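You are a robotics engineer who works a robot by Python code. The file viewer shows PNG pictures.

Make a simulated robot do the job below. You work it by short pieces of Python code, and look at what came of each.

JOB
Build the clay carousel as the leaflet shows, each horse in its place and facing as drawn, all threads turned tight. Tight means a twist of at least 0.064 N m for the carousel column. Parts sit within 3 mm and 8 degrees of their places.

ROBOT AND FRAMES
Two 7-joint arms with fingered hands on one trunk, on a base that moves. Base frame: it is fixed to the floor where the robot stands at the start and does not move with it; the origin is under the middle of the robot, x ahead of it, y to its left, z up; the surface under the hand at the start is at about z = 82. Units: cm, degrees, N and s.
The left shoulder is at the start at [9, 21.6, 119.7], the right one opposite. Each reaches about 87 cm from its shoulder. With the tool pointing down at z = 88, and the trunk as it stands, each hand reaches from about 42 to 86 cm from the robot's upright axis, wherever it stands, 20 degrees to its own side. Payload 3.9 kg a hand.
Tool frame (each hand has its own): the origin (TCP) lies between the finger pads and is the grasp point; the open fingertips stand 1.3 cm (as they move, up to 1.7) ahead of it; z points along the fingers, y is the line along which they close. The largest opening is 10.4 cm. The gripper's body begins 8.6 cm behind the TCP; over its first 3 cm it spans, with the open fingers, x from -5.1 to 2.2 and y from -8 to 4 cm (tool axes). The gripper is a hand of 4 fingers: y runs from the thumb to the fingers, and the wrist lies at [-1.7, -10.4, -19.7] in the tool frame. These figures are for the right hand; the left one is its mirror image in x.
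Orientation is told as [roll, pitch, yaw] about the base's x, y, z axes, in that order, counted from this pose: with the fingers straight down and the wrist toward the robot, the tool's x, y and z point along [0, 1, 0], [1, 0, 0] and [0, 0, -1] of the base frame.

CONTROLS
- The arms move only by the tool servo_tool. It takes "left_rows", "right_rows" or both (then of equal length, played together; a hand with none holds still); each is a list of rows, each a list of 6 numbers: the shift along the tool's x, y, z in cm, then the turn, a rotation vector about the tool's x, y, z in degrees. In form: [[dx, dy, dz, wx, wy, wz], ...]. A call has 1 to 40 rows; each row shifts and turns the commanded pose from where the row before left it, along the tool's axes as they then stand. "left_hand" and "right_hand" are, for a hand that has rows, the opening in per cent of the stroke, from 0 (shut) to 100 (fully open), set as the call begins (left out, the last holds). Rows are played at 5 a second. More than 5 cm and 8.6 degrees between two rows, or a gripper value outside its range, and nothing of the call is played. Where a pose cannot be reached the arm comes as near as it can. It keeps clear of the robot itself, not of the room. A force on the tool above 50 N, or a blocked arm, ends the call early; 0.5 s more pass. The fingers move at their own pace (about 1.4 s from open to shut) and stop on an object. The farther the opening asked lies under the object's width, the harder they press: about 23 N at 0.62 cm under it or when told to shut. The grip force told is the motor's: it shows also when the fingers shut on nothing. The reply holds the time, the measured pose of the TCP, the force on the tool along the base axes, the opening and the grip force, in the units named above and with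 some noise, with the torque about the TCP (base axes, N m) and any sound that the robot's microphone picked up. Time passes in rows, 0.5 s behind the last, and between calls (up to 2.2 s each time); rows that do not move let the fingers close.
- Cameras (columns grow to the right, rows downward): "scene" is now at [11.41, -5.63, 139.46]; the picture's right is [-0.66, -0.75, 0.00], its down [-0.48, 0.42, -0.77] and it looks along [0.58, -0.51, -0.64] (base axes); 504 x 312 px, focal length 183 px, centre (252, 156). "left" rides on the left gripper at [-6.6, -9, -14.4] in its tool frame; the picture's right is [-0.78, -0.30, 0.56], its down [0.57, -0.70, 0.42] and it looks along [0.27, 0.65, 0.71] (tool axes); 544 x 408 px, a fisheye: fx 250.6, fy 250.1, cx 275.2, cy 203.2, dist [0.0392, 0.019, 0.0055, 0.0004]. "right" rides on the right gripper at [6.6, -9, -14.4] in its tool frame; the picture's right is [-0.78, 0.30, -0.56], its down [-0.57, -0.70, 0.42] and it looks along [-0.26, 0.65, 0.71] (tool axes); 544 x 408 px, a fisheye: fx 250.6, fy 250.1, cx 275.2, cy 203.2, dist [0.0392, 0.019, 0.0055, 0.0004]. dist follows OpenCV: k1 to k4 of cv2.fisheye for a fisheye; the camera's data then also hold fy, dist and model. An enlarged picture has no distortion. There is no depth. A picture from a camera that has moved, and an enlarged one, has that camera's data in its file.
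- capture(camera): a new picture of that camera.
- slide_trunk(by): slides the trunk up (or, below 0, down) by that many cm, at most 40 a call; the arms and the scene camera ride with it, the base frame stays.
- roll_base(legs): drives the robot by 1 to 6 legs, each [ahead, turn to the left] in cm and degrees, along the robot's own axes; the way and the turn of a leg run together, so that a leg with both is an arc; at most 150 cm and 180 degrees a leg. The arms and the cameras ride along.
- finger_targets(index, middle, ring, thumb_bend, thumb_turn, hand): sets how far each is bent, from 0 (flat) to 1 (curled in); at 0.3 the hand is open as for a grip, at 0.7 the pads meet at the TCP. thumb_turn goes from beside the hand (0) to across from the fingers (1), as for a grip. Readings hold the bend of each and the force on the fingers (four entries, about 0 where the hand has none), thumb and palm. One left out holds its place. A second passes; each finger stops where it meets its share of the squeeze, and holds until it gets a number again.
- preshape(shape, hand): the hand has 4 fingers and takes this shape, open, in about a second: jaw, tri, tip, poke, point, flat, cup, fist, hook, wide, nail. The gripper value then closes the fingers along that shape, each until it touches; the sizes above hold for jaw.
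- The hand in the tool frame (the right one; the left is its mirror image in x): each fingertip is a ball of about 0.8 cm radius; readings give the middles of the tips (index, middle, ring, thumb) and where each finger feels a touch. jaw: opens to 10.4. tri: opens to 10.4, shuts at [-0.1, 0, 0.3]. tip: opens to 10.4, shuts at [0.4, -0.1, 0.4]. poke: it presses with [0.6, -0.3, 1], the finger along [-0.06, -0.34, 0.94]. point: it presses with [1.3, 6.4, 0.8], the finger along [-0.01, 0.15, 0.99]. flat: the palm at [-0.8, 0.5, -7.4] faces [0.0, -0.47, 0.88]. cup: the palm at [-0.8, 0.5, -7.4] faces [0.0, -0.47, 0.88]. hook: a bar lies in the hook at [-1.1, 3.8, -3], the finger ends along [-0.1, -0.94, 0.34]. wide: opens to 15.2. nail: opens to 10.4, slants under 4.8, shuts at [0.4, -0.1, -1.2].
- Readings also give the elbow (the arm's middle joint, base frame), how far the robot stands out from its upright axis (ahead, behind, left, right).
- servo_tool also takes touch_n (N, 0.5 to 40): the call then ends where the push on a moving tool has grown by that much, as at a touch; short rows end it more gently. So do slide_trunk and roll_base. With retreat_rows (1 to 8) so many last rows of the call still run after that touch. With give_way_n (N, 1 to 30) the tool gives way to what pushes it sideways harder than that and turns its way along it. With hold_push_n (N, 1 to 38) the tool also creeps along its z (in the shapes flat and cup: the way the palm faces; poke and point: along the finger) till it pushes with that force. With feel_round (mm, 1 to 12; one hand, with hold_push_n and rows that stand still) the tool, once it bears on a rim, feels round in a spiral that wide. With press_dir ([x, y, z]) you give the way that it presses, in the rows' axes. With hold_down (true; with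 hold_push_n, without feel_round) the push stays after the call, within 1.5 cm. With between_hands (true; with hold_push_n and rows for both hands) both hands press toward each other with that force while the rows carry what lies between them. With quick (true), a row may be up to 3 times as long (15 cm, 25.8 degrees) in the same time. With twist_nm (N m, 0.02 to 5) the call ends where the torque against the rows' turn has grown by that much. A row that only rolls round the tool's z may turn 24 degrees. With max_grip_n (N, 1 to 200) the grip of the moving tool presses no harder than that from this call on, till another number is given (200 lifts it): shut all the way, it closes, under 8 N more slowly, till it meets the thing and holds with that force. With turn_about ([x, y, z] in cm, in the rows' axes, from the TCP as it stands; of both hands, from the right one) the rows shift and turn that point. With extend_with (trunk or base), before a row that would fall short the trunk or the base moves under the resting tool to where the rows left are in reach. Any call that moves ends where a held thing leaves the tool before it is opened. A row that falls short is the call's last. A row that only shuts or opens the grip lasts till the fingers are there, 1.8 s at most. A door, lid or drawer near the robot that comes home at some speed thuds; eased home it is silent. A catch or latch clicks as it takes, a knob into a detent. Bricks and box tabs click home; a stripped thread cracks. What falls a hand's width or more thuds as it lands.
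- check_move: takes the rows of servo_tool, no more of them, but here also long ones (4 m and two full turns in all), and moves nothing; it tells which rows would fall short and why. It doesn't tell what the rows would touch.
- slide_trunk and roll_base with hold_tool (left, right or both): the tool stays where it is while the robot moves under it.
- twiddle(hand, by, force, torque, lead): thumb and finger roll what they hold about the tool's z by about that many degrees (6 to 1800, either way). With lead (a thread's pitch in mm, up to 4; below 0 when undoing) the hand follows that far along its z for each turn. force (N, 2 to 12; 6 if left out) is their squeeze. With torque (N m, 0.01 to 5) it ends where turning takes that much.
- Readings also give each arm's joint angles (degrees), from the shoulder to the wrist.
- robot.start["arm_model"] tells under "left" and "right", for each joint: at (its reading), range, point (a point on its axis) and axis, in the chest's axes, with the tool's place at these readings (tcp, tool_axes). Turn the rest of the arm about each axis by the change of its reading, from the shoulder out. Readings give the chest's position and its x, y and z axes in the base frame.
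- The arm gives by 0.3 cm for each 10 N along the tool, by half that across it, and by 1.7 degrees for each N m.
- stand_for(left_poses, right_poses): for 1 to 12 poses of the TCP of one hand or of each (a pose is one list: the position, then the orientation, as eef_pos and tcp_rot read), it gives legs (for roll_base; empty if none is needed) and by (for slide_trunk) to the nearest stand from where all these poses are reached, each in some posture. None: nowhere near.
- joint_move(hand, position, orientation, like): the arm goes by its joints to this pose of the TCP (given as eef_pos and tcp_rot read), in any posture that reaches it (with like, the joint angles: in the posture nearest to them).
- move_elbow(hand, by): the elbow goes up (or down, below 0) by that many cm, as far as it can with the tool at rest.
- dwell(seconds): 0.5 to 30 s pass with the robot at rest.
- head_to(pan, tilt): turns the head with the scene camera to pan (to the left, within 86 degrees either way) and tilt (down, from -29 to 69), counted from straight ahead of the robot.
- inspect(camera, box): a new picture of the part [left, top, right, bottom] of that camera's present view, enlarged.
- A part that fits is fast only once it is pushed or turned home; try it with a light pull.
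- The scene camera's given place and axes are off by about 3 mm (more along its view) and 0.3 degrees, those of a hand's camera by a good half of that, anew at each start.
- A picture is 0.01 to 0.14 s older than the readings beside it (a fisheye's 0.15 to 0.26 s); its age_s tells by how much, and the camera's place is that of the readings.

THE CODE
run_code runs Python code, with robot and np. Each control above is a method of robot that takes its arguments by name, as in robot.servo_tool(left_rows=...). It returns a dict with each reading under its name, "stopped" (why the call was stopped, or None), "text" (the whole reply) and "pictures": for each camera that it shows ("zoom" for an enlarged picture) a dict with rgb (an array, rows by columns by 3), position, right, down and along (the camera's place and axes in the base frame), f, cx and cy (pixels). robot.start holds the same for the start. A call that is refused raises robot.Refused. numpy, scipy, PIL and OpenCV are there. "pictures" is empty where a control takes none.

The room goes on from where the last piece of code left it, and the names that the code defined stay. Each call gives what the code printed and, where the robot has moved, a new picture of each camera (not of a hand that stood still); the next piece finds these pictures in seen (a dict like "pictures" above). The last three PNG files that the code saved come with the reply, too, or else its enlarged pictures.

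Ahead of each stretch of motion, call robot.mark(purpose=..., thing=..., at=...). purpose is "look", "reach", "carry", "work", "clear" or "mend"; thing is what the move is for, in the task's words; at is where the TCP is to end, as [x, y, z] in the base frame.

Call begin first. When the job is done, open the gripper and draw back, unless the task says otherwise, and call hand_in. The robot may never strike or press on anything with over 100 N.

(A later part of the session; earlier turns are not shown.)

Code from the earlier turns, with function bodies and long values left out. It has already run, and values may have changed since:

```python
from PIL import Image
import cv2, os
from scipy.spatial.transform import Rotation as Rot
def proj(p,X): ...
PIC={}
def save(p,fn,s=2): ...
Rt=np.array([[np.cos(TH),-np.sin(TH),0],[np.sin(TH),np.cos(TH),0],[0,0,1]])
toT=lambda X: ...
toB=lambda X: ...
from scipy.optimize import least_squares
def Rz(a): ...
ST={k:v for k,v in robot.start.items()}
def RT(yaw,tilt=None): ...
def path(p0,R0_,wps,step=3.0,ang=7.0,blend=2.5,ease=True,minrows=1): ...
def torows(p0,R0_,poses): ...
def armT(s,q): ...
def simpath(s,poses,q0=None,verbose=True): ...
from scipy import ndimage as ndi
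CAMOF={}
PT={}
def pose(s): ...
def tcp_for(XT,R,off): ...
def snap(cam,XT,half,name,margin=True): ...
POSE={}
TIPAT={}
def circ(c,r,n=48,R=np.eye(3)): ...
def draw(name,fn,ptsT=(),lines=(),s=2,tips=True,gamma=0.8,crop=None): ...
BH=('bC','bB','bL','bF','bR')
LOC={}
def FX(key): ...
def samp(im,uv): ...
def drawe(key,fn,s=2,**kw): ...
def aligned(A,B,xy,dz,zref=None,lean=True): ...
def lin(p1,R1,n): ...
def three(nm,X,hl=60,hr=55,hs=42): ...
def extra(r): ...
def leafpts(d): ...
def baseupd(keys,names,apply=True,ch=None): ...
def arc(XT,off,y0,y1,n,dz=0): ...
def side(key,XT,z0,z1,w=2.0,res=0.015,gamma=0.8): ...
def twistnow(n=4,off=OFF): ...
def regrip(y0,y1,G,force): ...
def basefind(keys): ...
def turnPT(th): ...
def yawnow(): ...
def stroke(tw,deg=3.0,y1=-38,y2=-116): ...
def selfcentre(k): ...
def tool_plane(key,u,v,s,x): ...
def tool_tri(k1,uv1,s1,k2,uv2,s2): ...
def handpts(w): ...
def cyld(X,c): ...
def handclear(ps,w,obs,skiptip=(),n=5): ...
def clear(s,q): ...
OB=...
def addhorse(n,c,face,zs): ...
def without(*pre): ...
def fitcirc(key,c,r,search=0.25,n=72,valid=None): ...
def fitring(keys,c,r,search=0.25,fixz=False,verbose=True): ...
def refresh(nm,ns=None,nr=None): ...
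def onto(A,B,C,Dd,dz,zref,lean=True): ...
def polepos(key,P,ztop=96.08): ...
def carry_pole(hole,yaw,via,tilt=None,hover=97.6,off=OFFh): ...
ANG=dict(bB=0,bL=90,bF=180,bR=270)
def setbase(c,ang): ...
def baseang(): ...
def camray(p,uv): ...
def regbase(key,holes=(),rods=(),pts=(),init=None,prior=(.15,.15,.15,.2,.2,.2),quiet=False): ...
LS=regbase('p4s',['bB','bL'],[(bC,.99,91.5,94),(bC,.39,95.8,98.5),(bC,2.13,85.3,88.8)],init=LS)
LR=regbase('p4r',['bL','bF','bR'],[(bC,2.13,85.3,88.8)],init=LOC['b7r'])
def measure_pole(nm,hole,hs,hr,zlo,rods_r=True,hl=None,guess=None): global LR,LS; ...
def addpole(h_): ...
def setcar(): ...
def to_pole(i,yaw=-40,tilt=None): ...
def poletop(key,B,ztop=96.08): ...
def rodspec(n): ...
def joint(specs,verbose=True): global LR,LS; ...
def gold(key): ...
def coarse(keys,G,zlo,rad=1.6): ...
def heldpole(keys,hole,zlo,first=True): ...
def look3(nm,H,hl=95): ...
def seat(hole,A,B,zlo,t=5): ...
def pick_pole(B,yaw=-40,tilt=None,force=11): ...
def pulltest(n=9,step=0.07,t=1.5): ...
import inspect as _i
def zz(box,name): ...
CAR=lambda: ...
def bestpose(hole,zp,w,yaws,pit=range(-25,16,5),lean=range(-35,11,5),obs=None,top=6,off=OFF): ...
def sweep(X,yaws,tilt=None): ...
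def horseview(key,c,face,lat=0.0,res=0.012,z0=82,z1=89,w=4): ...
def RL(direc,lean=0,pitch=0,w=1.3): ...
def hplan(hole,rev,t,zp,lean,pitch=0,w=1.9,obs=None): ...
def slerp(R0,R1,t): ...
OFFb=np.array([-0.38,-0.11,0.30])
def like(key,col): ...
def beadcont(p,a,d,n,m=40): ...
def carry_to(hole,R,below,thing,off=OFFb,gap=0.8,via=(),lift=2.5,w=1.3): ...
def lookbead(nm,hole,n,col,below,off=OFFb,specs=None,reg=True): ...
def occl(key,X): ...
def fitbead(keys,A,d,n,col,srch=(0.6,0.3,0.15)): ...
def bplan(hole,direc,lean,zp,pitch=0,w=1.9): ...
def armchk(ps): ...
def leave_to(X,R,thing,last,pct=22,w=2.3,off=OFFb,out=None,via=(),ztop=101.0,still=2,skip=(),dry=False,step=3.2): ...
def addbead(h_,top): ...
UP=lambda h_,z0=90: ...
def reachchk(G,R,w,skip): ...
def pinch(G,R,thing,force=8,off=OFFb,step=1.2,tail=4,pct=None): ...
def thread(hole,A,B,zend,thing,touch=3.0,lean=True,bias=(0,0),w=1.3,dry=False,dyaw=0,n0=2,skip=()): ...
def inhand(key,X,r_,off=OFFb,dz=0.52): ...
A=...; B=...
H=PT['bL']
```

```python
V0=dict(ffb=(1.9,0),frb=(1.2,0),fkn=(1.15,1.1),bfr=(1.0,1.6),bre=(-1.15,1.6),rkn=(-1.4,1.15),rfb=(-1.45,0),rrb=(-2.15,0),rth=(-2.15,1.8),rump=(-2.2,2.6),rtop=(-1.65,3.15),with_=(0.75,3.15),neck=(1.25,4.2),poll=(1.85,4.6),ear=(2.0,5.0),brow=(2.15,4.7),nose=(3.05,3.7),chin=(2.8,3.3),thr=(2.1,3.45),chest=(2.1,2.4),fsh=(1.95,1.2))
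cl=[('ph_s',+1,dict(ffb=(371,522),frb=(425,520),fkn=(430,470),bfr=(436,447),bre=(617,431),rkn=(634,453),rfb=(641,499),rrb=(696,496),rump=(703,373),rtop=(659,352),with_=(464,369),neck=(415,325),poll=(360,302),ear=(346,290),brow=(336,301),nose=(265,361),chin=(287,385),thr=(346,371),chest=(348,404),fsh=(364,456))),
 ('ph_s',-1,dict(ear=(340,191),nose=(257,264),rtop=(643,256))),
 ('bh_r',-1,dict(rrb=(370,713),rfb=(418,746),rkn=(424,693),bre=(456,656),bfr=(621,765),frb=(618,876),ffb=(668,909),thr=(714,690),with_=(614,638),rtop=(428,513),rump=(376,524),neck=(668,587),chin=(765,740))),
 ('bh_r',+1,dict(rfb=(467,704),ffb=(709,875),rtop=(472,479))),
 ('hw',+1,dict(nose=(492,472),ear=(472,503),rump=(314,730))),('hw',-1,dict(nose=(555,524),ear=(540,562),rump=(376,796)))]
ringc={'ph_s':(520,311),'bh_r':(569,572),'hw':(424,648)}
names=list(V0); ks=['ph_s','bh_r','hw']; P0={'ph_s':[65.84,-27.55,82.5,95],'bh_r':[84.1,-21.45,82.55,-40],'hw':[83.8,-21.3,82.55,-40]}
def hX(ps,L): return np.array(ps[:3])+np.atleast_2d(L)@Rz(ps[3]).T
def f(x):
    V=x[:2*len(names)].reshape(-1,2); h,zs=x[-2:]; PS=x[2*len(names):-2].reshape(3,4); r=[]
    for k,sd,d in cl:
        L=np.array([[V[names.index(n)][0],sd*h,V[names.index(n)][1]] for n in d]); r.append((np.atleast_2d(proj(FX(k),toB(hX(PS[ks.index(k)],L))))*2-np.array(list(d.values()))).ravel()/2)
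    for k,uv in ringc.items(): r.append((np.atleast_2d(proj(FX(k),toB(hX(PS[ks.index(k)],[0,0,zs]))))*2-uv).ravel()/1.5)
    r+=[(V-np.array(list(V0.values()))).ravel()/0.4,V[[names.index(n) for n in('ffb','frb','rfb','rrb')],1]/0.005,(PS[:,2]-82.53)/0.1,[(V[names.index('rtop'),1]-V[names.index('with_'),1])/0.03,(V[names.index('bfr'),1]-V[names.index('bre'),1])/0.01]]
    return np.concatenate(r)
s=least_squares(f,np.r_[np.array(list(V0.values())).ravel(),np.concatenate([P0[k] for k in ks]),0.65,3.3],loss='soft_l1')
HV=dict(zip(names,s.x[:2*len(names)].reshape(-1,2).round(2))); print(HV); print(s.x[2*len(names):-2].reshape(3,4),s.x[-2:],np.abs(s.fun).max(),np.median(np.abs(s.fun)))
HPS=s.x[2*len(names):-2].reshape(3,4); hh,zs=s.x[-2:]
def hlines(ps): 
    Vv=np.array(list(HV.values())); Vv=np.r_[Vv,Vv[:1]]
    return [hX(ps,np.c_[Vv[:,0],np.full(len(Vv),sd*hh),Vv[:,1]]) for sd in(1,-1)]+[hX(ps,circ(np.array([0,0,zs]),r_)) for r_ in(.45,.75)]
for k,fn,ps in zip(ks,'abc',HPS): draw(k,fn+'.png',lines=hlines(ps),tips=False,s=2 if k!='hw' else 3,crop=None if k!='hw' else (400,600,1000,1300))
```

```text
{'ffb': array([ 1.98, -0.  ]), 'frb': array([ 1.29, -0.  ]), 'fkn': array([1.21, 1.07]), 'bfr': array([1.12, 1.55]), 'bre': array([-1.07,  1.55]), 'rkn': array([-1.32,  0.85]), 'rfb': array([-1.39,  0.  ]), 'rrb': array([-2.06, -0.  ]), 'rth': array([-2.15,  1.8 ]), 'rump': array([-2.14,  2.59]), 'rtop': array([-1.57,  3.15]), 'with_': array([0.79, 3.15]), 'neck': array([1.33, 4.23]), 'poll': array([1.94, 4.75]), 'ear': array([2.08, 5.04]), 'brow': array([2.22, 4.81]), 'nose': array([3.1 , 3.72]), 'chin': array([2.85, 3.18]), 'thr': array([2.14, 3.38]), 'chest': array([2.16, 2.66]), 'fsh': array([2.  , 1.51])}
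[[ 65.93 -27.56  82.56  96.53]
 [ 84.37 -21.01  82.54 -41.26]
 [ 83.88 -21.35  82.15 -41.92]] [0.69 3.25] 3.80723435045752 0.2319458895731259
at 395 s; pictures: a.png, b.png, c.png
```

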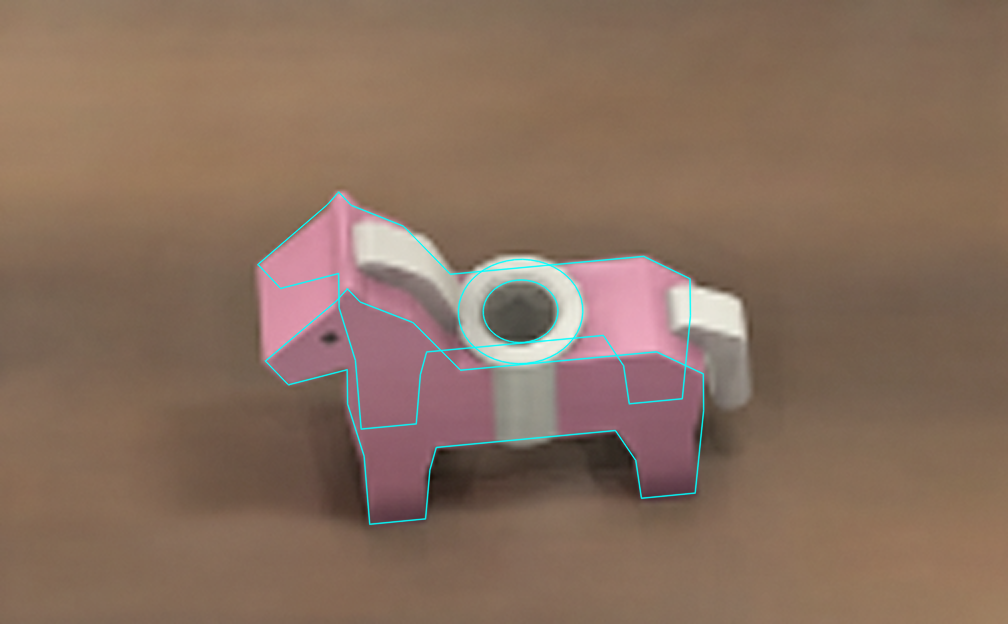

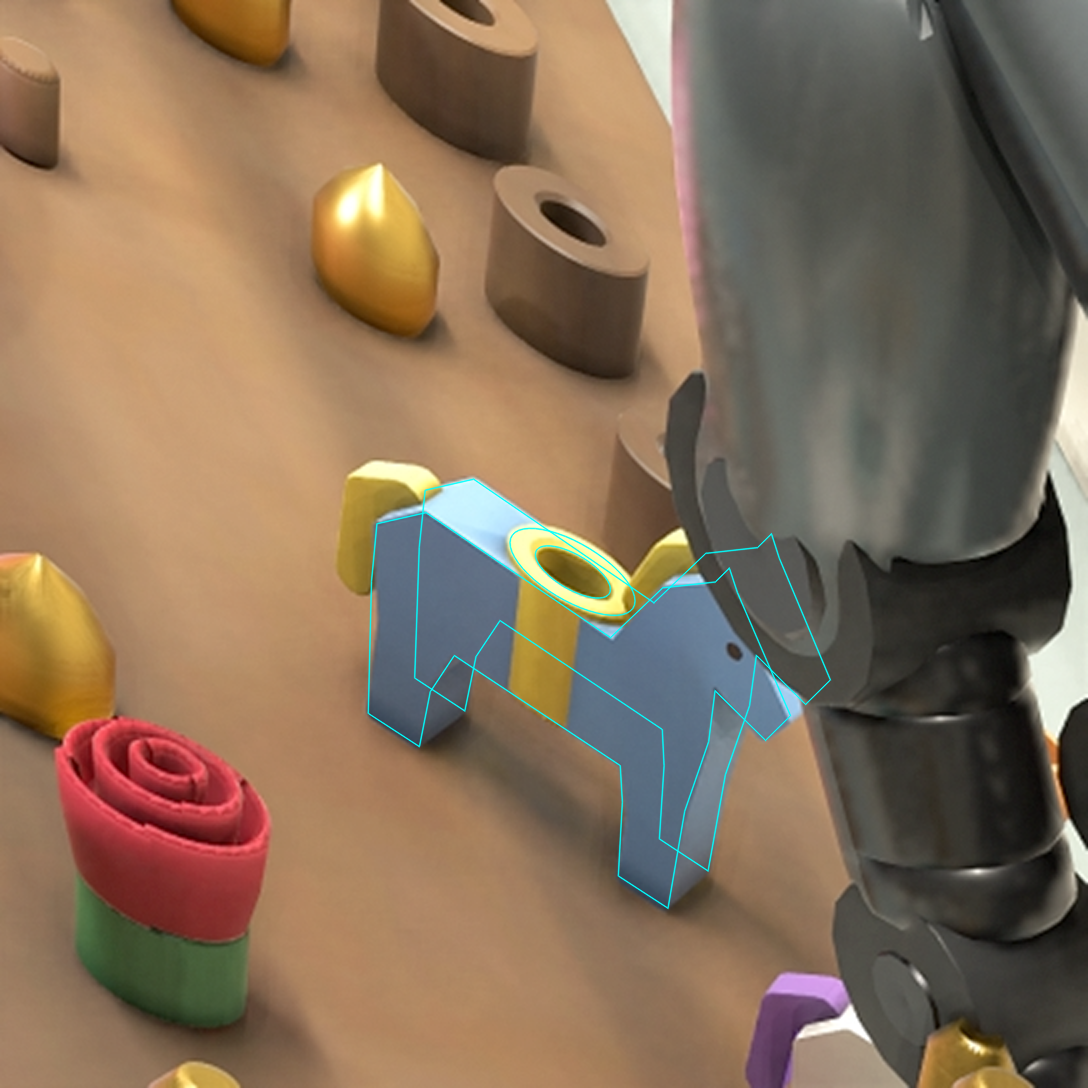

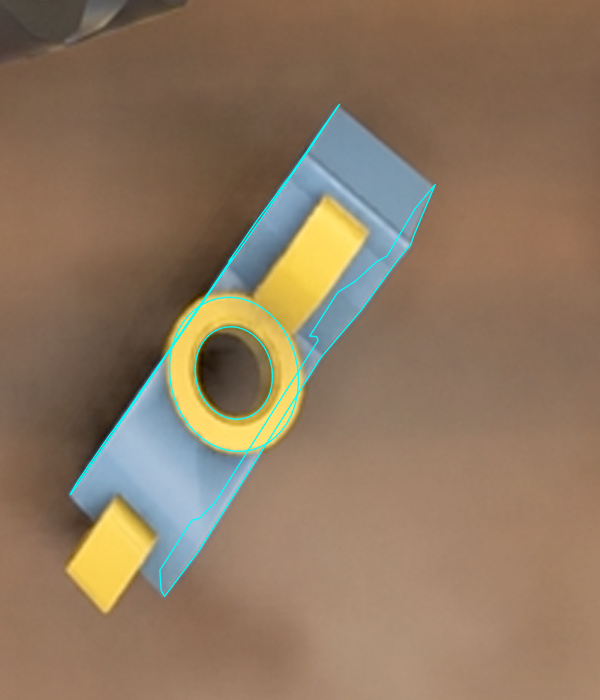

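```python
HVa=np.array(list(HV.values())); HH=0.675; HZS=3.27
def _mask(poly):
    m=np.zeros((350,400),np.uint8); cv2.fillPoly(m,[np.round((np.array(poly)+[4,0.5])/0.02).astype(np.int32)],1); return m>0
HM=[(ndi.binary_erosion(_mask(HVa),iterations=1),HH-0.02),(_mask([(-1.8,3.0),(-2.3,3.05),(-2.8,2.55),(-2.85,1.2),(-2.4,1.1),(-2.2,2.4)]),0.33),(_mask([(0.72,3.3),(1.15,4.5),(1.85,4.95),(1.95,4.6),(0.9,3.15)]),0.3)]
def hinside(L):
    i=np.clip(((L[...,2]+0.5)/0.02).round().astype(int),0,349); j=np.clip(((L[...,0]+4)/0.02).round().astype(int),0,399); o=np.zeros(L.shape[:-1],bool)
    for m,h in HM: o|=m[i,j]&(np.abs(L[...,1])<h)
    rr=np.hypot(L[...,0],L[...,1]); return o|((rr<0.78)&(L[...,2]>1.55)&(L[...,2]<HZS-0.02))
HP=[];HT=[]
for a,b in zip(HVa,np.roll(HVa,-1,0)):
    l=np.linalg.norm(b-a); n=int(l/0.2)
    for t in (np.arange(n)+0.5)/max(n,1):
        q=a+(b-a)*t
        if abs(q[0])<0.55: continue
        for sd in(1,-1): HP.append([q[0],sd*HH,q[1]]); HT.append([(b-a)[0]/l,0,(b-a)[1]/l])
for n in ('ffb','frb','rfb','rrb','rump','rtop','ear','nose','chin'):
    for y in (-.5,-.3,-.1,.1,.3,.5): HP.append([HV[n][0],y,HV[n][1]]); HT.append([0,1,0])
for t in np.arange(20)*np.pi/10: HP.append([.46*np.cos(t),.46*np.sin(t),HZS]); HT.append([-np.sin(t),np.cos(t),0])
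HP=np.array(HP);HT=np.array(HT,float)
def occlv(key,X,rods=()):
    c=FX(key)['position']; v=X-c; L=np.linalg.norm(v,axis=1); v=v/L[:,None]; C=[]
    if key in POSE:
        o,R=POSE[key]; t=TIPAT[key]; Ph,N=handpts(max(0,t[0][1]-t[3][1]-1.53)); Ph=Ph[~np.isin(N,['cam'])]
        if CAMOF[key]=='left': Ph=Ph[Ph[:,2]>-9]
        C.append(np.c_[Ph[:,:3]@R.T+o,Ph[:,3]+0.12]); C.append(np.r_[o+R@(t[3]+[0,-0.1,0.35]),0.9][None])
    for (u_,v_,z0,z1,r_) in rods:
        zz=np.arange(z0+r_*0.5,z1-r_*0.5+0.01,max(0.3,r_*0.4)); C.append(np.c_[toB(np.c_[np.full(len(zz),u_),np.full(len(zz),v_),zz]),np.full(len(zz),r_+0.05)])
    if not C: return np.zeros(len(X),bool)
    C=np.vstack(C); d=C[None,:,:3]-c; al=(d*v[:,None]).sum(2); pe=np.sqrt(np.maximum(0,(d**2).sum(2)-al**2))
    return ((pe<C[None,:,3])&(al>0)&(al<L[:,None])).any(1)
def carrods(): return [(v[0],v[1],84.3,v[3],v[4]) for k,v in OB.items() if k in('shaft','pin','drum') or k[:2] in('Pb','Bb')]
def hrep(c,Rh): 
    RT_=Rt.T@Rh if False else toT(Rh.T).T
    return np.degrees(np.arctan2(RT_[1,0],RT_[0,0])),np.degrees(RT_[:2,2])
def fithorse(keys,cT,Rh,tilt=False,srch=(0.5,0.3,0.15,0.1),rods=(),fn='a.png',sz=None,fixz=False,verbose=True):
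    """cT: table point under the sleeve at hoof level; Rh: horse axes in the base frame (or a facing in table degrees)"""
    if np.isscalar(Rh): Rh=Rz(Rh-25.0)
    c=toB(cT); nk=len(keys); dz=np.zeros(nk); IM={k:ndi.gaussian_filter(np.log(np.array(PIC[k]['rgb'],float)+15),(0.9,0.9,0)) for k in keys}
    sz=np.array(sz or [{'left':0.03,'scene':0.12,'right':0.3}[CAMOF[k]] for k in keys]); z00=c[2]
    for se in srch:
        E=[]; ds=np.arange(-se,se+1e-6,0.01)
        for ki,k in enumerate(keys):
            p=FX(k); X=c+[0,0,dz[ki]]+HP@Rh.T; cam=(p['position']-c)@Rh; dv=cam-HP; dv/=np.linalg.norm(dv,axis=1)[:,None]
            vis=~hinside(HP[:,None]+dv[:,None]*np.r_[0.08:1:0.06,1:6:0.12][None,:,None]).any(1)&~occlv(k,X,rods); Hh,W=IM[k].shape[:2]
            for i in np.nonzero(vis)[0]:
                T=Rh@HT[i]; v=X[i]-p['position']; nn=np.cross(T,v)
                if np.linalg.norm(nn)<0.35*np.linalg.norm(v): continue
                nn/=np.linalg.norm(nn); g=0
                for dt in(-0.06,0,0.06): uv=proj(p,X[i]+T*dt+ds[:,None]*nn); g=g+samp(IM[k],uv)
                if uv.min()<1 or uv[:,0].max()>W-1 or uv[:,1].max()>Hh-1: continue
                g=np.linalg.norm(np.gradient(g/3,axis=0),axis=1); gw=np.minimum(g,0.12)**0.7*np.exp(-0.5*(ds/(se*0.8))**2)*np.r_[0,(g[1:-1]>=g[:-2])&(g[1:-1]>=g[2:]),0]; j=gw.argmax()
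                if gw[j]>0 and g[j]>0.012: q=X[i]+ds[j]*nn; m=np.cross(T,q-p['position']); E.append((ki,i,p['position'],m/np.linalg.norm(m),proj(p,q)))
        K=np.array([e[0] for e in E]);I=np.array([e[1] for e in E]);O=np.array([e[2] for e in E]);M=np.array([e[3] for e in E]); c0,R0=c.copy(),Rh.copy(); mid=np.array([0,0,2.4])
        def st(x):
            Rr=Rot.from_rotvec(x[3:6]).as_matrix()@R0; return c0+x[:3]+R0@mid-Rr@mid,Rr
        def f(x):
            cc,Rr=st(x); X=cc+HP[I]@Rr.T+np.outer(x[6:][K],[0,0,1])
            return np.r_[((X-O)*M).sum(1)/(0.015+se*0.12),x[:3]/0.6,x[5]/0.2,(x[3:5]/0.1 if tilt else Rr[:2,2]/0.0003),x[6:]/sz,(cc[2]-z00)/(0.01 if fixz else 5)]
        s=least_squares(f,np.r_[np.zeros(6),dz],loss='cauchy'); c,Rh=st(s.x); dz=s.x[6:]
    res=np.abs(s.fun[:len(E)])*(0.015+se*0.12); fa,ln=hrep(c,Rh)
    if verbose: print('horse foot',toT(c),'facing %.1f'%fa,'lean',ln.round(1),'inl',['%d/%d'%((res[K==i]<0.035).sum(),(K==i).sum()) for i in range(nk)],'dz',dz.round(2))
    if fn:
        ims=[]
        for ki,k in enumerate(keys):
            p=FX(k); up=np.array([0,0,dz[ki]]); Vv=np.r_[HVa,HVa[:1]]; ctr=c+Rh@[0.2,0,2.5]; uv=proj(p,ctr); sc=250/(4.2*p['f']/((ctr-p['position'])@p['along']))
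            ln_=[toT(c+up+np.c_[Vv[:,0],np.full(len(Vv),sd*HH),Vv[:,1]]@Rh.T) for sd in(1,-1)]+[toT(c+up+circ(np.array([0,0,HZS]),.46)@Rh.T)]
            im=draw(k,None,[],ln_,s=sc,tips=False)
            for e in E:
                if e[0]==ki: cv2.circle(im,tuple(int(round(t*sc)) for t in e[4]),1,(255,0,0),-1)
            im=np.pad(im,((250,250),(250,250),(0,0))); x,y=np.clip((uv*sc).astype(int),0,[im.shape[1]-500,im.shape[0]-500]); ims.append(im[y:y+500,x:x+500])
        save(np.hstack(ims),fn,1.0)
    return toT(c),Rh
print(toT(toB([1,0,0])),Rz(-25)@[1,0,0],toB([1,0,0]))
HORSE={}
HORSE['wh']=fithorse(['hws'],[86.55,-29.77,82.53],-38,fixz=True,fn=None); fithorse(['hw'],[86.3,-29.6,82.3],-38,fixz=True,fn=None)
fithorse(['hw','hws'],[86.4,-29.7,82.53],-38,fn='a.png')
HORSE['bh']=fithorse(['hws'],[84.1,-21.45,82.53],-41,fixz=True,fn=None)
HORSE['ph']=fithorse(['ph_s'],[65.9,-27.55,82.53],96,fixz=True,fn='b.png')
snap('scene',PT['yh'],14,'yh_s')
HORSE['yh']=fithorse(['yh_s','yh_l'],[73.2,1.64,82.53],180,fn='c.png')
```

```text
[ 1. -0.  0.] [ 0.91 -0.42  0.  ] [ 0.91 -0.42  0.  ]
horse foot [ 85.96 -29.76  82.53] facing -37.6 lean [0. 0.] inl ['102/137'] dz [0.63]
horse foot [ 86.32 -29.53  82.3 ] facing -37.7 lean [-0. -0.] inl ['111/127'] dz [-0.01]
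horse foot [ 86.42 -29.77  81.86] facing -37.5 lean [-0. -0.] inl ['100/127', '99/138'] dz [-0.    0.85]
horse foot [ 83.61 -21.51  82.53] facing -41.6 lean [0. 0.] inl ['123/157'] dz [0.53]
horse foot [ 65.55 -27.57  82.53] facing 96.5 lean [ 0. -0.] inl ['119/154'] dz [0.54]
horse foot [73.31  1.74 82.64] facing 166.4 lean [0. 0.] inl ['104/164', '76/113'] dz [-0.15  0.  ]
at 395 s; pictures: a.png, b.png, c.png
```

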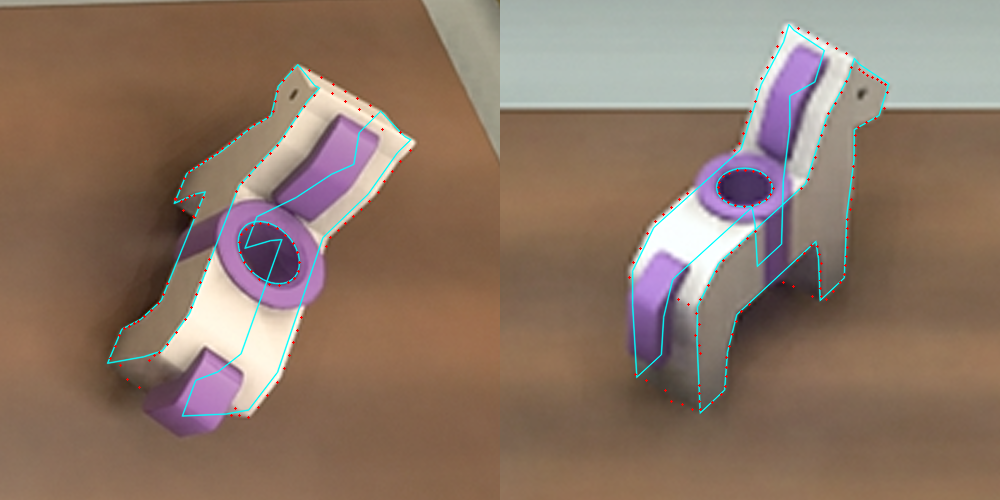

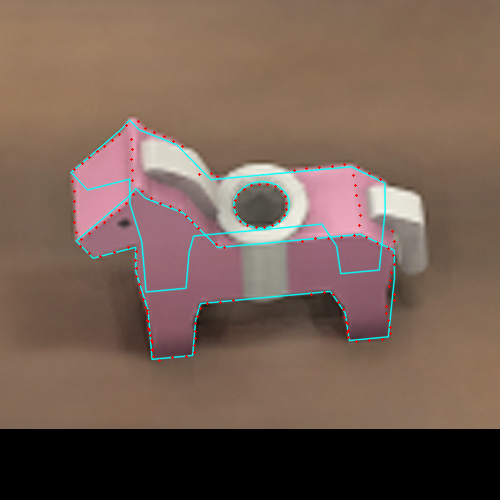

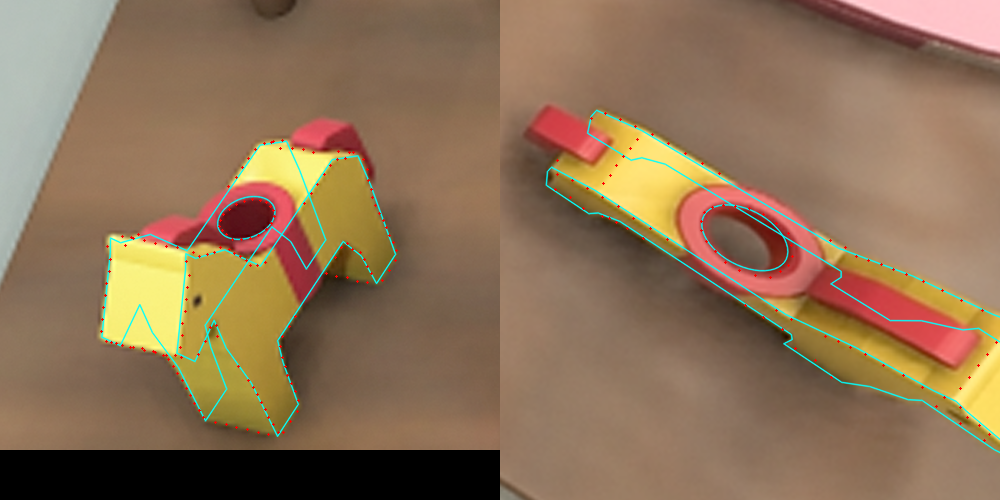

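```python
src=_i.getsource(fithorse)
src=src.replace("return np.r_[((X-O)*M).sum(1)/(0.015+se*0.12),x[:3]/0.6","d_=((X-O)*M).sum(1)/(0.015+se*0.12)\n            return np.r_[np.sign(d_)*np.sqrt(np.log1p(d_**2))*0.6,x[:3]/0.6").replace(",loss='cauchy')",")").replace("res=np.abs(s.fun[:len(E)])*(0.015+se*0.12)","res=np.sqrt(np.expm1((s.fun[:len(E)]/0.6)**2))*(0.015+se*0.12)").replace("{'left':0.03,'scene':0.12,'right':0.3}","{'left':0.02,'scene':0.07,'right':0.2}")
exec(src); FITH_SRC=src
HORSE['wh']=fithorse(['hws'],[86.55,-29.77,82.53],-38,fixz=True,fn=None,sz=[.01])
HORSE['bh']=fithorse(['hws'],[84.1,-21.45,82.53],-41,fixz=True,fn=None,sz=[.01])
HORSE['ph']=fithorse(['ph_s'],[65.9,-27.55,82.53],96,fixz=True,fn=None,sz=[.01])
HORSE['yh']=fithorse(['yh_s'],[73.2,1.64,82.53],166,fixz=True,fn=None,sz=[.01])
def addhorse(n,c,face,z0):
    for j,(t,zt,r_) in enumerate([(-2.3,3.05,.55),(-1.4,3.15,.75),(0,3.3,.8),(1.3,4.5,.75),(2.0,5.04,.72),(2.5,4.4,.8)]):
        OB[n+str(j)]=(c[0]+t*np.cos(np.radians(face)),c[1]+t*np.sin(np.radians(face)),z0,z0+zt,r_)
for n,(c,Rh) in HORSE.items(): addhorse(n,c,hrep(c,Rh)[0],82.53)
addbead('bL',87)
def hpick(n,rev,t,z,lean,pitch=0,skew=0):
    c,Rh=HORSE[n]; fa=hrep(c,Rh)[0]; R=RL((fa-90 if rev else fa+90)+skew,lean,pitch); G=c+Rz(fa)@[t,0,z]
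    return G,R
def armchk2(ps,q0=None):
    o,Rn=pose('left'); mid=tcp_for([72,-35,103],RT(-50),OFFb)
    q,wst,e=simpath('left',path(o+[0,0,14],Rn,[(mid,RT(-50)),ps[-1],ps[0]]),verbose=False)
    q,wst,e=simpath('left',ps,q0=q,verbose=False)
    return 'e%.1f'%e,{k:round(float(wst[k]),1) for k in('fore','cam','parts','wall','elbowdeg')},q.round(0)
for n,rev,t,z,ls in (('wh',True,1.65,3.65,(0,-5,-10)),('ph',True,1.65,3.65,(-18,)),('bh',False,-1.3,2.4,(-5,)),('yh',False,-1.3,2.4,(-30,))):
    for l in ls:
        G,R=hpick(n,rev,t,z,l); ps=[(tcp_for(G+[0,0,dz],R,OFFb),R) for dz in (0,1,2,4,8)]
        print(n,l,handclear(ps,2.6,without(n),n=3),armchk2(ps))
```

```text
horse foot [ 86.6  -29.78  82.53] facing -37.9 lean [0. 0.] inl ['104/137'] dz [0.]
horse foot [ 84.14 -21.45  82.53] facing -41.7 lean [0. 0.] inl ['114/156'] dz [0.]
horse foot [ 65.91 -27.54  82.53] facing 96.7 lean [0. 0.] inl ['107/154'] dz [0.]
horse foot [73.27  1.71 82.53] facing 166.3 lean [ 0. -0.] inl ['104/165'] dz [0.]
wh 0 {'wall': (1.59, 'wris'), 'board': (2.76, 'thumT'), 'bh5': (4.21, 'thum')} ('e3.0', {'fore': 25.1, 'cam': 37.6, 'parts': 13.1, 'wall': 1.5, 'elbowdeg': 18.4}, array([ 73.,  30., -33.,  18.,  91., -90., -92.]))
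wh -5 {'wall': (0.24, 'wris'), 'board': (2.78, 'thumT'), 'bh5': (4.37, 'thum')} ('e4.4', {'fore': 24.3, 'cam': 36.8, 'parts': 13.5, 'wall': 1.6, 'elbowdeg': 15.8}, array([ 75.,  29., -36.,  16.,  91., -93., -89.]))
wh -10 {'wall': (-1.1, 'wris'), 'board': (2.8, 'thumT'), 'bh5': (4.53, 'thum')} ('e5.7', {'fore': 25.4, 'cam': 36.3, 'parts': 14.0, 'wall': 1.7, 'elbowdeg': 26.2}, array([ 71.,  32., -37.,  26.,  92., -96., -81.]))
ph -18 {'board': (2.82, 'indeT'), 'roof': (5.35, 'ring'), 'rose': (7.62, 'inde')} ('e0.0', {'fore': 19.5, 'cam': 16.0, 'parts': 12.5, 'wall': 40.4, 'elbowdeg': 99.0}, array([  4.,  58., -33., 139.,  11., -90., 108.]))
bh -5 {'board': (1.53, 'thumT'), 'f3': (2.43, 'thumT'), 'st4': (2.99, 'inde')} ('e0.0', {'fore': 15.8, 'cam': 29.7, 'parts': 7.7, 'wall': 19.3, 'elbowdeg': 83.6}, array([  37.,   46.,  -40.,   92.,   23., -111.,  121.]))
yh -30 {'board': (1.54, 'indeT'), 'roof': (1.77, 'inde'), 'peg1': (1.81, 'ring')} ('e0.0', {'fore': 45.3, 'cam': 58.1, 'parts': 12.3, 'wall': 7.8, 'elbowdeg': 37.5}, array([  33.,   68.,  -22.,   55.,  108., -107.,  -64.]))
at 395 s; pictures: none, as the robot has not moved
```

```python
for rev,t,z,l,pi,sk in ((True,1.55,3.4,-5,10,0),(True,1.55,3.4,-10,15,0),(True,1.55,3.4,-5,15,0),(True,1.55,3.4,-10,20,0),(True,1.55,3.4,-8,12,8),(True,0,2.7,-5,0,22),(True,0,2.7,-5,8,22),(False,-1.3,2.4,-5,0,0)):
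    G,R=hpick('wh',rev,t,z,l,pi,sk); ps=[(tcp_for(G+[0,0,dz],R,OFFb),R) for dz in (0,1,2,4,8)]
    print('pick',rev,t,l,pi,sk,handclear(ps,2.6,OB,skiptip=('wh',),n=3),armchk2(ps))
def hplan(hole,rev,t,zp,lean,pitch=0,w=1.9,obs=None,skew=0):
    phi=baseang()+ANG[hole]; f=Rz(phi+90)@[1,0,0]; R=RL((phi if rev else phi+180)+skew,lean,pitch); G=PT[hole]+f*t
    ps=[(tcp_for([G[0],G[1],z],R,OFFb),R) for z in np.arange(zp,99.5,1.0)]
    return ps,handclear(ps,w,obs or CAR(),skiptip=('P'+hole,),n=3)
for t,zp,l,pi,sk in ((1.55,91,-5,10,0),(1.55,91,-10,15,0),(1.55,91,-10,7,0),(1.55,91,-10,0,0),(1.55,92.5,-10,0,0),(0,90.3,-5,0,22),(0,91.3,-5,0,22),(0,90.3,-5,8,22)):
    ps,c=hplan('bF',True,t,zp,l,pi,skew=sk); print('place',t,zp,l,pi,sk,c,armchk2(ps))
```

```text
pick True 1.55 -5 10 0 {'wh3': (1.0, 'thum'), 'wh4': (1.05, 'thum'), 'wh5': (1.09, 'inde')} ('e2.6', {'fore': 24.0, 'cam': 35.2, 'parts': 14.1, 'wall': 2.1, 'elbowdeg': 27.3}, array([ 72.,  32., -45.,  27.,  92., -88., -82.]))
pick True 1.55 -10 15 0 {'wh4': (0.89, 'thum'), 'wh3': (0.93, 'thum'), 'wh5': (1.08, 'inde')} ('e3.2', {'fore': 20.5, 'cam': 33.4, 'parts': 13.4, 'wall': 2.6, 'elbowdeg': 13.6}, array([ 79.,  25., -52.,  14.,  91., -89., -84.]))
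pick True 1.55 -5 15 0 {'wh4': (0.92, 'thum'), 'wh3': (0.93, 'thum'), 'wh5': (1.1, 'inde')} ('e1.7', {'fore': 23.3, 'cam': 34.2, 'parts': 13.7, 'wall': 2.4, 'elbowdeg': 20.5}, array([ 76.,  28., -50.,  20.,  91., -86., -84.]))
pick True 1.55 -10 20 0 {'wh4': (0.77, 'thum'), 'wh3': (0.88, 'thum'), 'wh5': (1.07, 'inde')} ('e2.5', {'fore': 21.3, 'cam': 32.5, 'parts': 11.9, 'wall': 3.0, 'elbowdeg': 26.7}, array([ 76.,  30., -57.,  27.,  91., -87., -76.]))
pick True 1.55 -8 12 8 {'wh3': (0.94, 'thum'), 'wh5': (0.95, 'inde'), 'wh4': (1.04, 'inde')} ('e2.4', {'fore': 23.1, 'cam': 33.8, 'parts': 14.2, 'wall': 2.2, 'elbowdeg': 23.1}, array([ 74.,  31., -48.,  25.,  91., -86., -74.]))
pick True 0 -5 0 22 {'wh4': (0.15, 'mid'), 'wh3': (0.66, 'inde'), 'wh5': (0.74, 'mid')} ('e0.0', {'fore': 27.9, 'cam': 35.1, 'parts': 11.5, 'wall': 3.7, 'elbowdeg': 30.9}, array([ 57.,  44., -37.,  51.,  96., -77., -58.]))
pick True 0 -5 8 22 {'wh4': (0.01, 'mid'), 'wh5': (0.55, 'mid'), 'wh3': (0.68, 'mid')} ('e0.0', {'fore': 27.0, 'cam': 33.2, 'parts': 12.4, 'wall': 4.5, 'elbowdeg': 40.6}, array([ 59.,  44., -41.,  55.,  91., -77., -53.]))
pick False -1.3 -5 0 0 {'wh1': (0.98, 'inde'), 'bh4': (1.25, 'mid'), 'wh0': (1.26, 'inde')} ('e0.0', {'fore': 12.1, 'cam': 28.8, 'parts': 1.3, 'wall': 16.4, 'elbowdeg': 62.0}, array([  51.,   32.,  -46.,   72.,   23., -111.,  125.]))
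place 1.55 91 -5 10 0 {'shaft': (0.46, 'thum'), 'pin': (0.81, 'thum'), 'drum': (0.99, 'thumT')} ('e0.0', {'fore': 8.3, 'cam': 12.4, 'parts': 6.7, 'wall': 14.3, 'elbowdeg': 45.1}, array([ 74.,  22., -50.,  53.,  85., -76., -35.]))
place 1.55 91 -10 15 0 {'shaft': (0.96, 'thum'), 'drum': (1.1, 'thumT'), 'PbF': (1.1, 'thum')} ('e0.5', {'fore': 6.7, 'cam': 12.5, 'parts': 7.1, 'wall': 13.5, 'elbowdeg': 20.8}, array([ 83.,  15., -57.,  36.,  91., -79., -39.]))
place 1.55 91 -10 7 0 {'shaft': (0.42, 'thum'), 'pin': (0.82, 'thum'), 'drum': (0.94, 'thumT')} ('e0.1', {'fore': 8.1, 'cam': 13.9, 'parts': 6.8, 'wall': 12.2, 'elbowdeg': 20.7}, array([ 78.,  19., -50.,  42.,  91., -78., -40.]))
place 1.55 91 -10 0 0 {'shaft': (-0.06, 'thum'), 'pin': (0.4, 'thum'), 'drum': (0.79, 'thumT')} ('e0.0', {'fore': 10.0, 'cam': 15.1, 'parts': 6.5, 'wall': 11.2, 'elbowdeg': 24.2}, array([ 74.,  20., -44.,  44.,  93., -77., -43.]))
place 1.55 92.5 -10 0 0 {'shaft': (0.36, 'thum'), 'pin': (0.4, 'thum'), 'PbF': (1.58, 'thum')} ('e0.0', {'fore': 10.9, 'cam': 15.1, 'parts': 7.8, 'wall': 11.2, 'elbowdeg': 32.3}, array([ 74.,  20., -44.,  43.,  92., -77., -43.]))
place 0 90.3 -5 0 22 {'shaft': (0.13, 'thum'), 'pin': (0.34, 'thum'), 'drum': (0.46, 'thumT')} ('e0.0', {'fore': 7.5, 'cam': 9.0, 'parts': 5.6, 'wall': 18.3, 'elbowdeg': 74.0}, array([ 60.,  34., -47.,  80.,  73., -64.,  -4.]))
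place 0 91.3 -5 0 22 {'pin': (0.34, 'thum'), 'shaft': (0.38, 'thum'), 'PbF': (0.6, 'mid')} ('e0.0', {'fore': 7.6, 'cam': 9.0, 'parts': 6.5, 'wall': 18.3, 'elbowdeg': 74.9}, array([ 60.,  34., -47.,  80.,  73., -64.,  -4.]))
place 0 90.3 -5 8 22 {'shaft': (0.58, 'thum'), 'PbF': (0.61, 'thum'), 'drum': (0.65, 'thumT')} ('e0.0', {'fore': 6.3, 'cam': 8.5, 'parts': 5.8, 'wall': 18.4, 'elbowdeg': 69.3}, array([ 65.,  30., -50.,  75.,  72., -70.,  -3.]))
at 395 s; pictures: none, as the robot has not moved
```

```python
for t,z,l,pi,sk in ((1.4,2.9,-8,0,20),(1.4,2.9,-8,0,28),(1.4,2.9,-8,0,35),(1.4,2.9,-5,8,20),(1.4,2.9,-5,8,28),(1.4,2.9,-3,10,15),(1.4,2.9,0,12,10),(1.4,2.9,0,15,5)):
    G,R=hpick('wh',True,t,z,l,pi,sk); ps=[(tcp_for(G+[0,0,dz],R,OFFb),R) for dz in (0,1,2,4,8)]
    print('pick',t,l,pi,sk,handclear(ps,3.0,OB,skiptip=('wh',),n=3),armchk2(ps))
for t,zp,l,pi,sk in ((1.4,90.5,-5,8,0),(1.4,92,-5,8,0),(1.4,92,-5,0,0),(1.4,92,-8,0,0),(1.4,92,0,12,0),(1.4,92,0,0,0),(1.4,92,-8,0,10),(1.4,92,-8,0,25),(1.4,92,-5,8,20)):
    ps,c=hplan('bF',True,t,zp,l,pi,skew=sk); print('place',t,zp,l,pi,sk,c,armchk2(ps))
```

```text
pick 1.4 -8 0 20 {'wh4': (0.65, 'mid'), 'wh5': (0.81, 'inde'), 'wh2': (1.14, 'thum')} ('e2.2', {'fore': 24.3, 'cam': 35.4, 'parts': 11.9, 'wall': 1.6, 'elbowdeg': 11.2}, array([ 69.,  33., -34.,  24.,  91., -84., -69.]))
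pick 1.4 -8 0 28 {'wh5': (0.66, 'inde'), 'wh4': (0.67, 'mid'), 'wh2': (0.96, 'thum')} ('e0.9', {'fore': 26.3, 'cam': 34.7, 'parts': 11.7, 'wall': 2.8, 'elbowdeg': 20.6}, array([ 60.,  39., -33.,  43.,  91., -78., -54.]))
pick 1.4 -8 0 35 {'wh5': (0.53, 'inde'), 'wh4': (0.69, 'mid'), 'wh2': (0.81, 'thum')} ('e0.0', {'fore': 28.3, 'cam': 33.5, 'parts': 11.5, 'wall': 4.1, 'elbowdeg': 36.2}, array([ 56.,  44., -37.,  53.,  93., -72., -44.]))
pick 1.4 -5 8 20 {'wh4': (0.63, 'mid'), 'wh5': (0.89, 'inde'), 'wh3': (1.1, 'thum')} ('e0.5', {'fore': 24.3, 'cam': 33.6, 'parts': 12.8, 'wall': 3.1, 'elbowdeg': 20.7}, array([ 64.,  39., -43.,  44.,  91., -78., -59.]))
pick 1.4 -5 8 28 {'wh4': (0.64, 'mid'), 'wh5': (0.74, 'inde'), 'wh2': (0.99, 'thum')} ('e0.0', {'fore': 26.3, 'cam': 32.4, 'parts': 12.6, 'wall': 4.3, 'elbowdeg': 37.4}, array([ 60.,  43., -42.,  53.,  89., -75., -47.]))
pick 1.4 -3 10 15 {'wh4': (0.63, 'mid'), 'wh5': (1.01, 'inde'), 'wh3': (1.06, 'thum')} ('e0.2', {'fore': 24.1, 'cam': 33.7, 'parts': 13.1, 'wall': 3.4, 'elbowdeg': 23.4}, array([ 64.,  40., -44.,  45.,  91., -79., -63.]))
pick 1.4 0 12 10 {'wh4': (0.66, 'mid'), 'wh3': (1.02, 'thum'), 'wh5': (1.11, 'mid')} ('e0.0', {'fore': 24.8, 'cam': 33.8, 'parts': 13.2, 'wall': 4.0, 'elbowdeg': 32.1}, array([ 63.,  41., -44.,  50.,  90., -79., -67.]))
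pick 1.4 0 15 5 {'wh4': (0.66, 'mid'), 'wh3': (0.95, 'thum'), 'wh5': (1.12, 'mid')} ('e0.0', {'fore': 23.8, 'cam': 33.8, 'parts': 13.6, 'wall': 4.1, 'elbowdeg': 29.9}, array([ 64.,  40., -46.,  48.,  89., -80., -71.]))
place 1.4 90.5 -5 8 0 {'shaft': (0.12, 'thum'), 'pin': (0.58, 'thum'), 'drum': (0.66, 'thumT')} ('e0.0', {'fore': 8.6, 'cam': 12.6, 'parts': 6.1, 'wall': 14.1, 'elbowdeg': 46.1}, array([ 72.,  23., -49.,  55.,  85., -75., -36.]))
place 1.4 92 -5 8 0 {'shaft': (0.49, 'thum'), 'pin': (0.58, 'thum'), 'PbF': (1.3, 'thum')} ('e0.0', {'fore': 9.1, 'cam': 12.6, 'parts': 7.5, 'wall': 14.1, 'elbowdeg': 48.4}, array([ 73.,  23., -49.,  55.,  85., -75., -36.]))
place 1.4 92 -5 0 0 {'shaft': (-0.03, 'thum'), 'pin': (0.01, 'thum'), 'drum': (1.36, 'thumT')} ('e0.0', {'fore': 11.1, 'cam': 13.9, 'parts': 7.1, 'wall': 12.9, 'elbowdeg': 49.6}, array([ 69.,  25., -45.,  57.,  90., -73., -39.]))
place 1.4 92 -8 0 0 {'shaft': (0.06, 'thum'), 'pin': (0.17, 'thum'), 'drum': (1.37, 'thumT')} ('e0.0', {'fore': 11.1, 'cam': 14.5, 'parts': 7.2, 'wall': 12.0, 'elbowdeg': 41.5}, array([ 72.,  23., -45.,  50.,  91., -75., -40.]))
place 1.4 92 0 12 0 {'shaft': (0.64, 'thum'), 'pin': (0.76, 'thum'), 'PbF': (1.16, 'thum')} ('e0.0', {'fore': 7.6, 'cam': 10.9, 'parts': 7.7, 'wall': 16.3, 'elbowdeg': 57.5}, array([ 71.,  25., -52.,  62.,  80., -73., -32.]))
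place 1.4 92 0 0 0 {'pin': (-0.2, 'thum'), 'shaft': (-0.17, 'thum'), 'drum': (1.36, 'thumT')} ('e0.0', {'fore': 10.6, 'cam': 13.0, 'parts': 6.9, 'wall': 14.5, 'elbowdeg': 59.6}, array([ 66.,  28., -46.,  65.,  87., -69., -37.]))
place 1.4 92 -8 0 10 {'pin': (-0.15, 'thum'), 'shaft': (-0.13, 'thum'), 'PbF': (1.27, 'thum')} ('e0.0', {'fore': 10.8, 'cam': 12.8, 'parts': 7.0, 'wall': 13.7, 'elbowdeg': 55.6}, array([ 67.,  27., -45.,  62.,  86., -70., -26.]))
place 1.4 92 -8 0 25 {'pin': (-0.05, 'thum'), 'shaft': (0.07, 'thum'), 'PbF': (0.91, 'thum')} ('e0.0', {'fore': 8.9, 'cam': 10.4, 'parts': 6.9, 'wall': 16.6, 'elbowdeg': 69.0}, array([ 62.,  31., -46.,  74.,  75., -64.,  -4.]))
place 1.4 92 -5 8 20 {'shaft': (0.54, 'thum'), 'pin': (0.63, 'thum'), 'PbF': (0.83, 'thum')} ('e0.0', {'fore': 7.6, 'cam': 9.9, 'parts': 7.3, 'wall': 16.9, 'elbowdeg': 64.0}, array([ 67.,  28., -50.,  69.,  74., -70.,  -8.]))
at 395 s; pictures: none, as the robot has not moved
```

```python
for sk,l in ((0,-5),(0,-10),(-8,-5),(0,0)):
    G,R=hpick('wh',False,-1.1,2.5,l,0,sk); ps=[(tcp_for(G+[0,0,dz],R,OFFb),R) for dz in (0,1,2,4,8)]
    print('pick',sk,l,handclear(ps,2.7,OB,skiptip=('wh',),n=3),armchk2(ps))
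for t,zp,l in ((-1.1,90.1,-5),(-1.1,90.1,-10),(-1.1,90.6,-8),(-1.3,90.1,-8)):
    ps,c=hplan('bB',False,t,zp,l); print('place',t,zp,l,c,armchk2(ps))
G,R=hpick('wh',False,-1.15,2.5,-8)
ps=leave_to(G+[0,0,4.0],R,'white horse','orange spacer',pct=25,w=2.5,out=(-0.1,0.35),via=[(78,-33,100.5)],still=3,dry=True)
o,Rn=pose('left'); ps2=ps+[(tcp_for(G,R,OFFb),R)]; print(robot.check_move(left_rows=torows(o,Rn,ps2))['text'])
q=simpath('left',ps2)[0]; k=armT('left',q); print(k)
```

```text
pick 0 -5 {'wh1': (1.02, 'inde'), 'wh2': (1.28, 'thum'), 'bh4': (1.36, 'mid')} ('e0.0', {'fore': 12.1, 'cam': 29.0, 'parts': 1.2, 'wall': 16.2, 'elbowdeg': 61.0}, array([  51.,   31.,  -45.,   71.,   22., -111.,  124.]))
pick 0 -10 {'wh1': (1.02, 'inde'), 'bh4': (1.17, 'mid'), 'bh5': (1.2, 'mid')} ('e0.0', {'fore': 11.7, 'cam': 28.2, 'parts': 1.8, 'wall': 17.5, 'elbowdeg': 66.6}, array([  46.,   31.,  -41.,   75.,   16., -109.,  125.]))
pick -8 -5 {'wh1': (1.06, 'inde'), 'wh2': (1.19, 'inde'), 'bh4': (1.27, 'mid')} ('e0.0', {'fore': 12.0, 'cam': 27.6, 'parts': 2.1, 'wall': 17.3, 'elbowdeg': 66.8}, array([  48.,   33.,  -43.,   76.,   19., -108.,  117.]))
pick 0 0 {'wh1': (1.02, 'inde'), 'wh2': (1.25, 'thum'), 'wh0': (1.39, 'inde')} ('e0.0', {'fore': 12.6, 'cam': 29.8, 'parts': 0.4, 'wall': 14.8, 'elbowdeg': 56.4}, array([  58.,   33.,  -55.,   67.,   34., -111.,  126.]))
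place -1.1 90.1 -5 {'drum': (0.24, 'inde'), 'shaft': (0.68, 'inde'), 'pin': (1.28, 'inde')} ('e0.0', {'fore': 18.6, 'cam': 22.0, 'parts': 10.7, 'wall': 8.8, 'elbowdeg': 52.4}, array([ 64.,  36., -41.,  61.,  94., -78., -45.]))
place -1.1 90.1 -10 {'drum': (0.26, 'inde'), 'shaft': (0.88, 'inde'), 'PbB': (1.39, 'inde')} ('e0.0', {'fore': 18.1, 'cam': 22.6, 'parts': 10.8, 'wall': 7.3, 'elbowdeg': 38.3}, array([ 68.,  32., -41.,  51.,  95., -82., -47.]))
place -1.1 90.6 -8 {'drum': (0.54, 'indeT'), 'shaft': (0.8, 'inde'), 'PbB': (1.38, 'inde')} ('e0.0', {'fore': 18.6, 'cam': 22.4, 'parts': 11.2, 'wall': 7.9, 'elbowdeg': 46.0}, array([ 66.,  33., -41.,  55.,  95., -80., -47.]))
place -1.3 90.1 -8 {'drum': (0.33, 'inde'), 'shaft': (0.94, 'inde'), 'PbB': (1.46, 'thum')} ('e0.0', {'fore': 18.4, 'cam': 22.5, 'parts': 10.8, 'wall': 7.7, 'elbowdeg': 43.4}, array([ 67.,  33., -41.,  54.,  95., -81., -47.]))
20 {'drum': (0.67, 'inde'), 'PbL': (0.68, 'indeT'), 'BbL': (0.69, 'indeT'), 'shaft': (1.8, 'inde')}
ikerr 0.01 {'fore': 4.7, 'wr': 6.2, 'hand': 9.1, 'cam': 7.0, 'fing': 10.9, 'parts': 4.7, 'wall': 17.1, 'elbowdeg': 72.3} q [  50.   35.  -54.   72.   28. -104.  132.]
every row is in reach
left fingertips at the last pose, as now bent (base frame): [[66.6, -62.0, 84.9], [63.8, -60.9, 90.7], [62.3, -59.6, 91.2], [64.2, -63.0, 85.0]]
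ikerr 0.01 {'fore': 4.7, 'wr': 6.2, 'hand': 9.1, 'cam': 7.0, 'fing': 10.9, 'parts': 2.1, 'wall': 17.0, 'elbowdeg': 67.2} q [ 49.  32. -56.  67.  27. -99. 133.]
{'sh': array([ 29.87, -10.44, 123.81]), 'el': array([ 54.66, -10.42, 108.61]), 'j56': array([ 72.4 , -38.71, 101.18]), 'wr': array([ 77.26, -36.82, 104.46]), 'hb': array([ 81.6 , -30.54,  94.96]), 'cam': array([ 86.1 , -38.84, 100.47]), 'tcp': array([ 85.35, -28.81,  85.27]), 'th': array([ 83.08, -33.29,  88.24]), 'fi': array([ 85.72, -23.57,  88.07])}
at 395 s; pictures: scene
```

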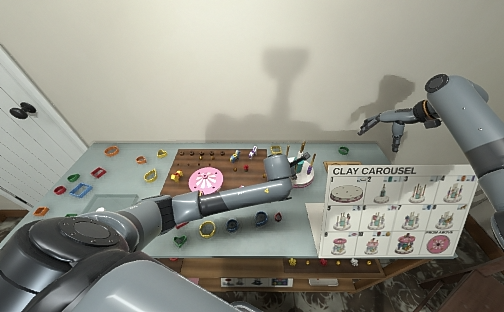

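```python
G,R=hpick('wh',False,-1.15,2.5,-8,0,-2)
r=leave_to(G+[0,0,4.0],R,'white horse','orange spacer',pct=25,w=2.5,out=(-0.1,0.35),via=[(78,-33,100.5)],still=3)
print(ST['left_joint angles'],ST['left_elbow']); print(clear('left',np.array(ST['left_joint angles'])),armT('left',np.array(ST['left_joint angles']))['j56'])
c,Rh=HORSE['wh']; snap('left',c+[0,0,2.5],70,'w1'); 
c1,R1=fithorse(['w1'],c,Rh,fixz=True,fn='a.png',srch=(0.7,0.4,0.2,0.1))
Image.fromarray(np.array(robot.capture(camera='right')['pictures']['right']['rgb'])).resize((1088,816),Image.BICUBIC).save('b.png')
snap('scene',PT['bC']+[0,8,8],70,'s1c'); draw('s1c','c.png',tips=False,s=2.4);
```

```text
19 {'PbL': (0.67, 'indeT'), 'drum': (0.7, 'inde'), 'BbL': (0.72, 'indeT'), 'shaft': (1.83, 'inde')}
ikerr 0.01 {'fore': 4.7, 'wr': 6.2, 'hand': 9.1, 'cam': 7.0, 'fing': 10.9, 'parts': 4.7, 'wall': 17.3, 'elbowdeg': 73.0} q [  48.   34.  -51.   73.   24. -104.  129.]
left t=399.9 T [ 85.37 -28.59  89.16] rpyT [-8.11 -0.26 65.95] w 2.65 gf 0.1 F [-0.1, -0.8, 0.3] M [-0.02, 0.0, 0.01] stop: None
[46.0, 30.6, -45.6, 71.0, 18.3, -104.1, 125.4] [44.52, -32.29, 107.68]
{'fore': np.float64(12.708838544194755), 'wr': np.float64(14.225445884345259), 'hand': np.float64(19.31480571172744), 'cam': np.float64(28.846165681570767), 'fing': np.float64(30.234062358174164), 'parts': np.float64(4.440110532905161), 'wall': np.float64(17.133703537758166), 'elbowdeg': np.float64(71.0)} [ 72.71 -38.72 104.74]
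horse foot [ 86.48 -29.79  82.53] facing -37.7 lean [-0.  0.] inl ['79/113'] dz [0.01]
at 400 s; pictures: scene, left, a.png, b.png, c.png
```

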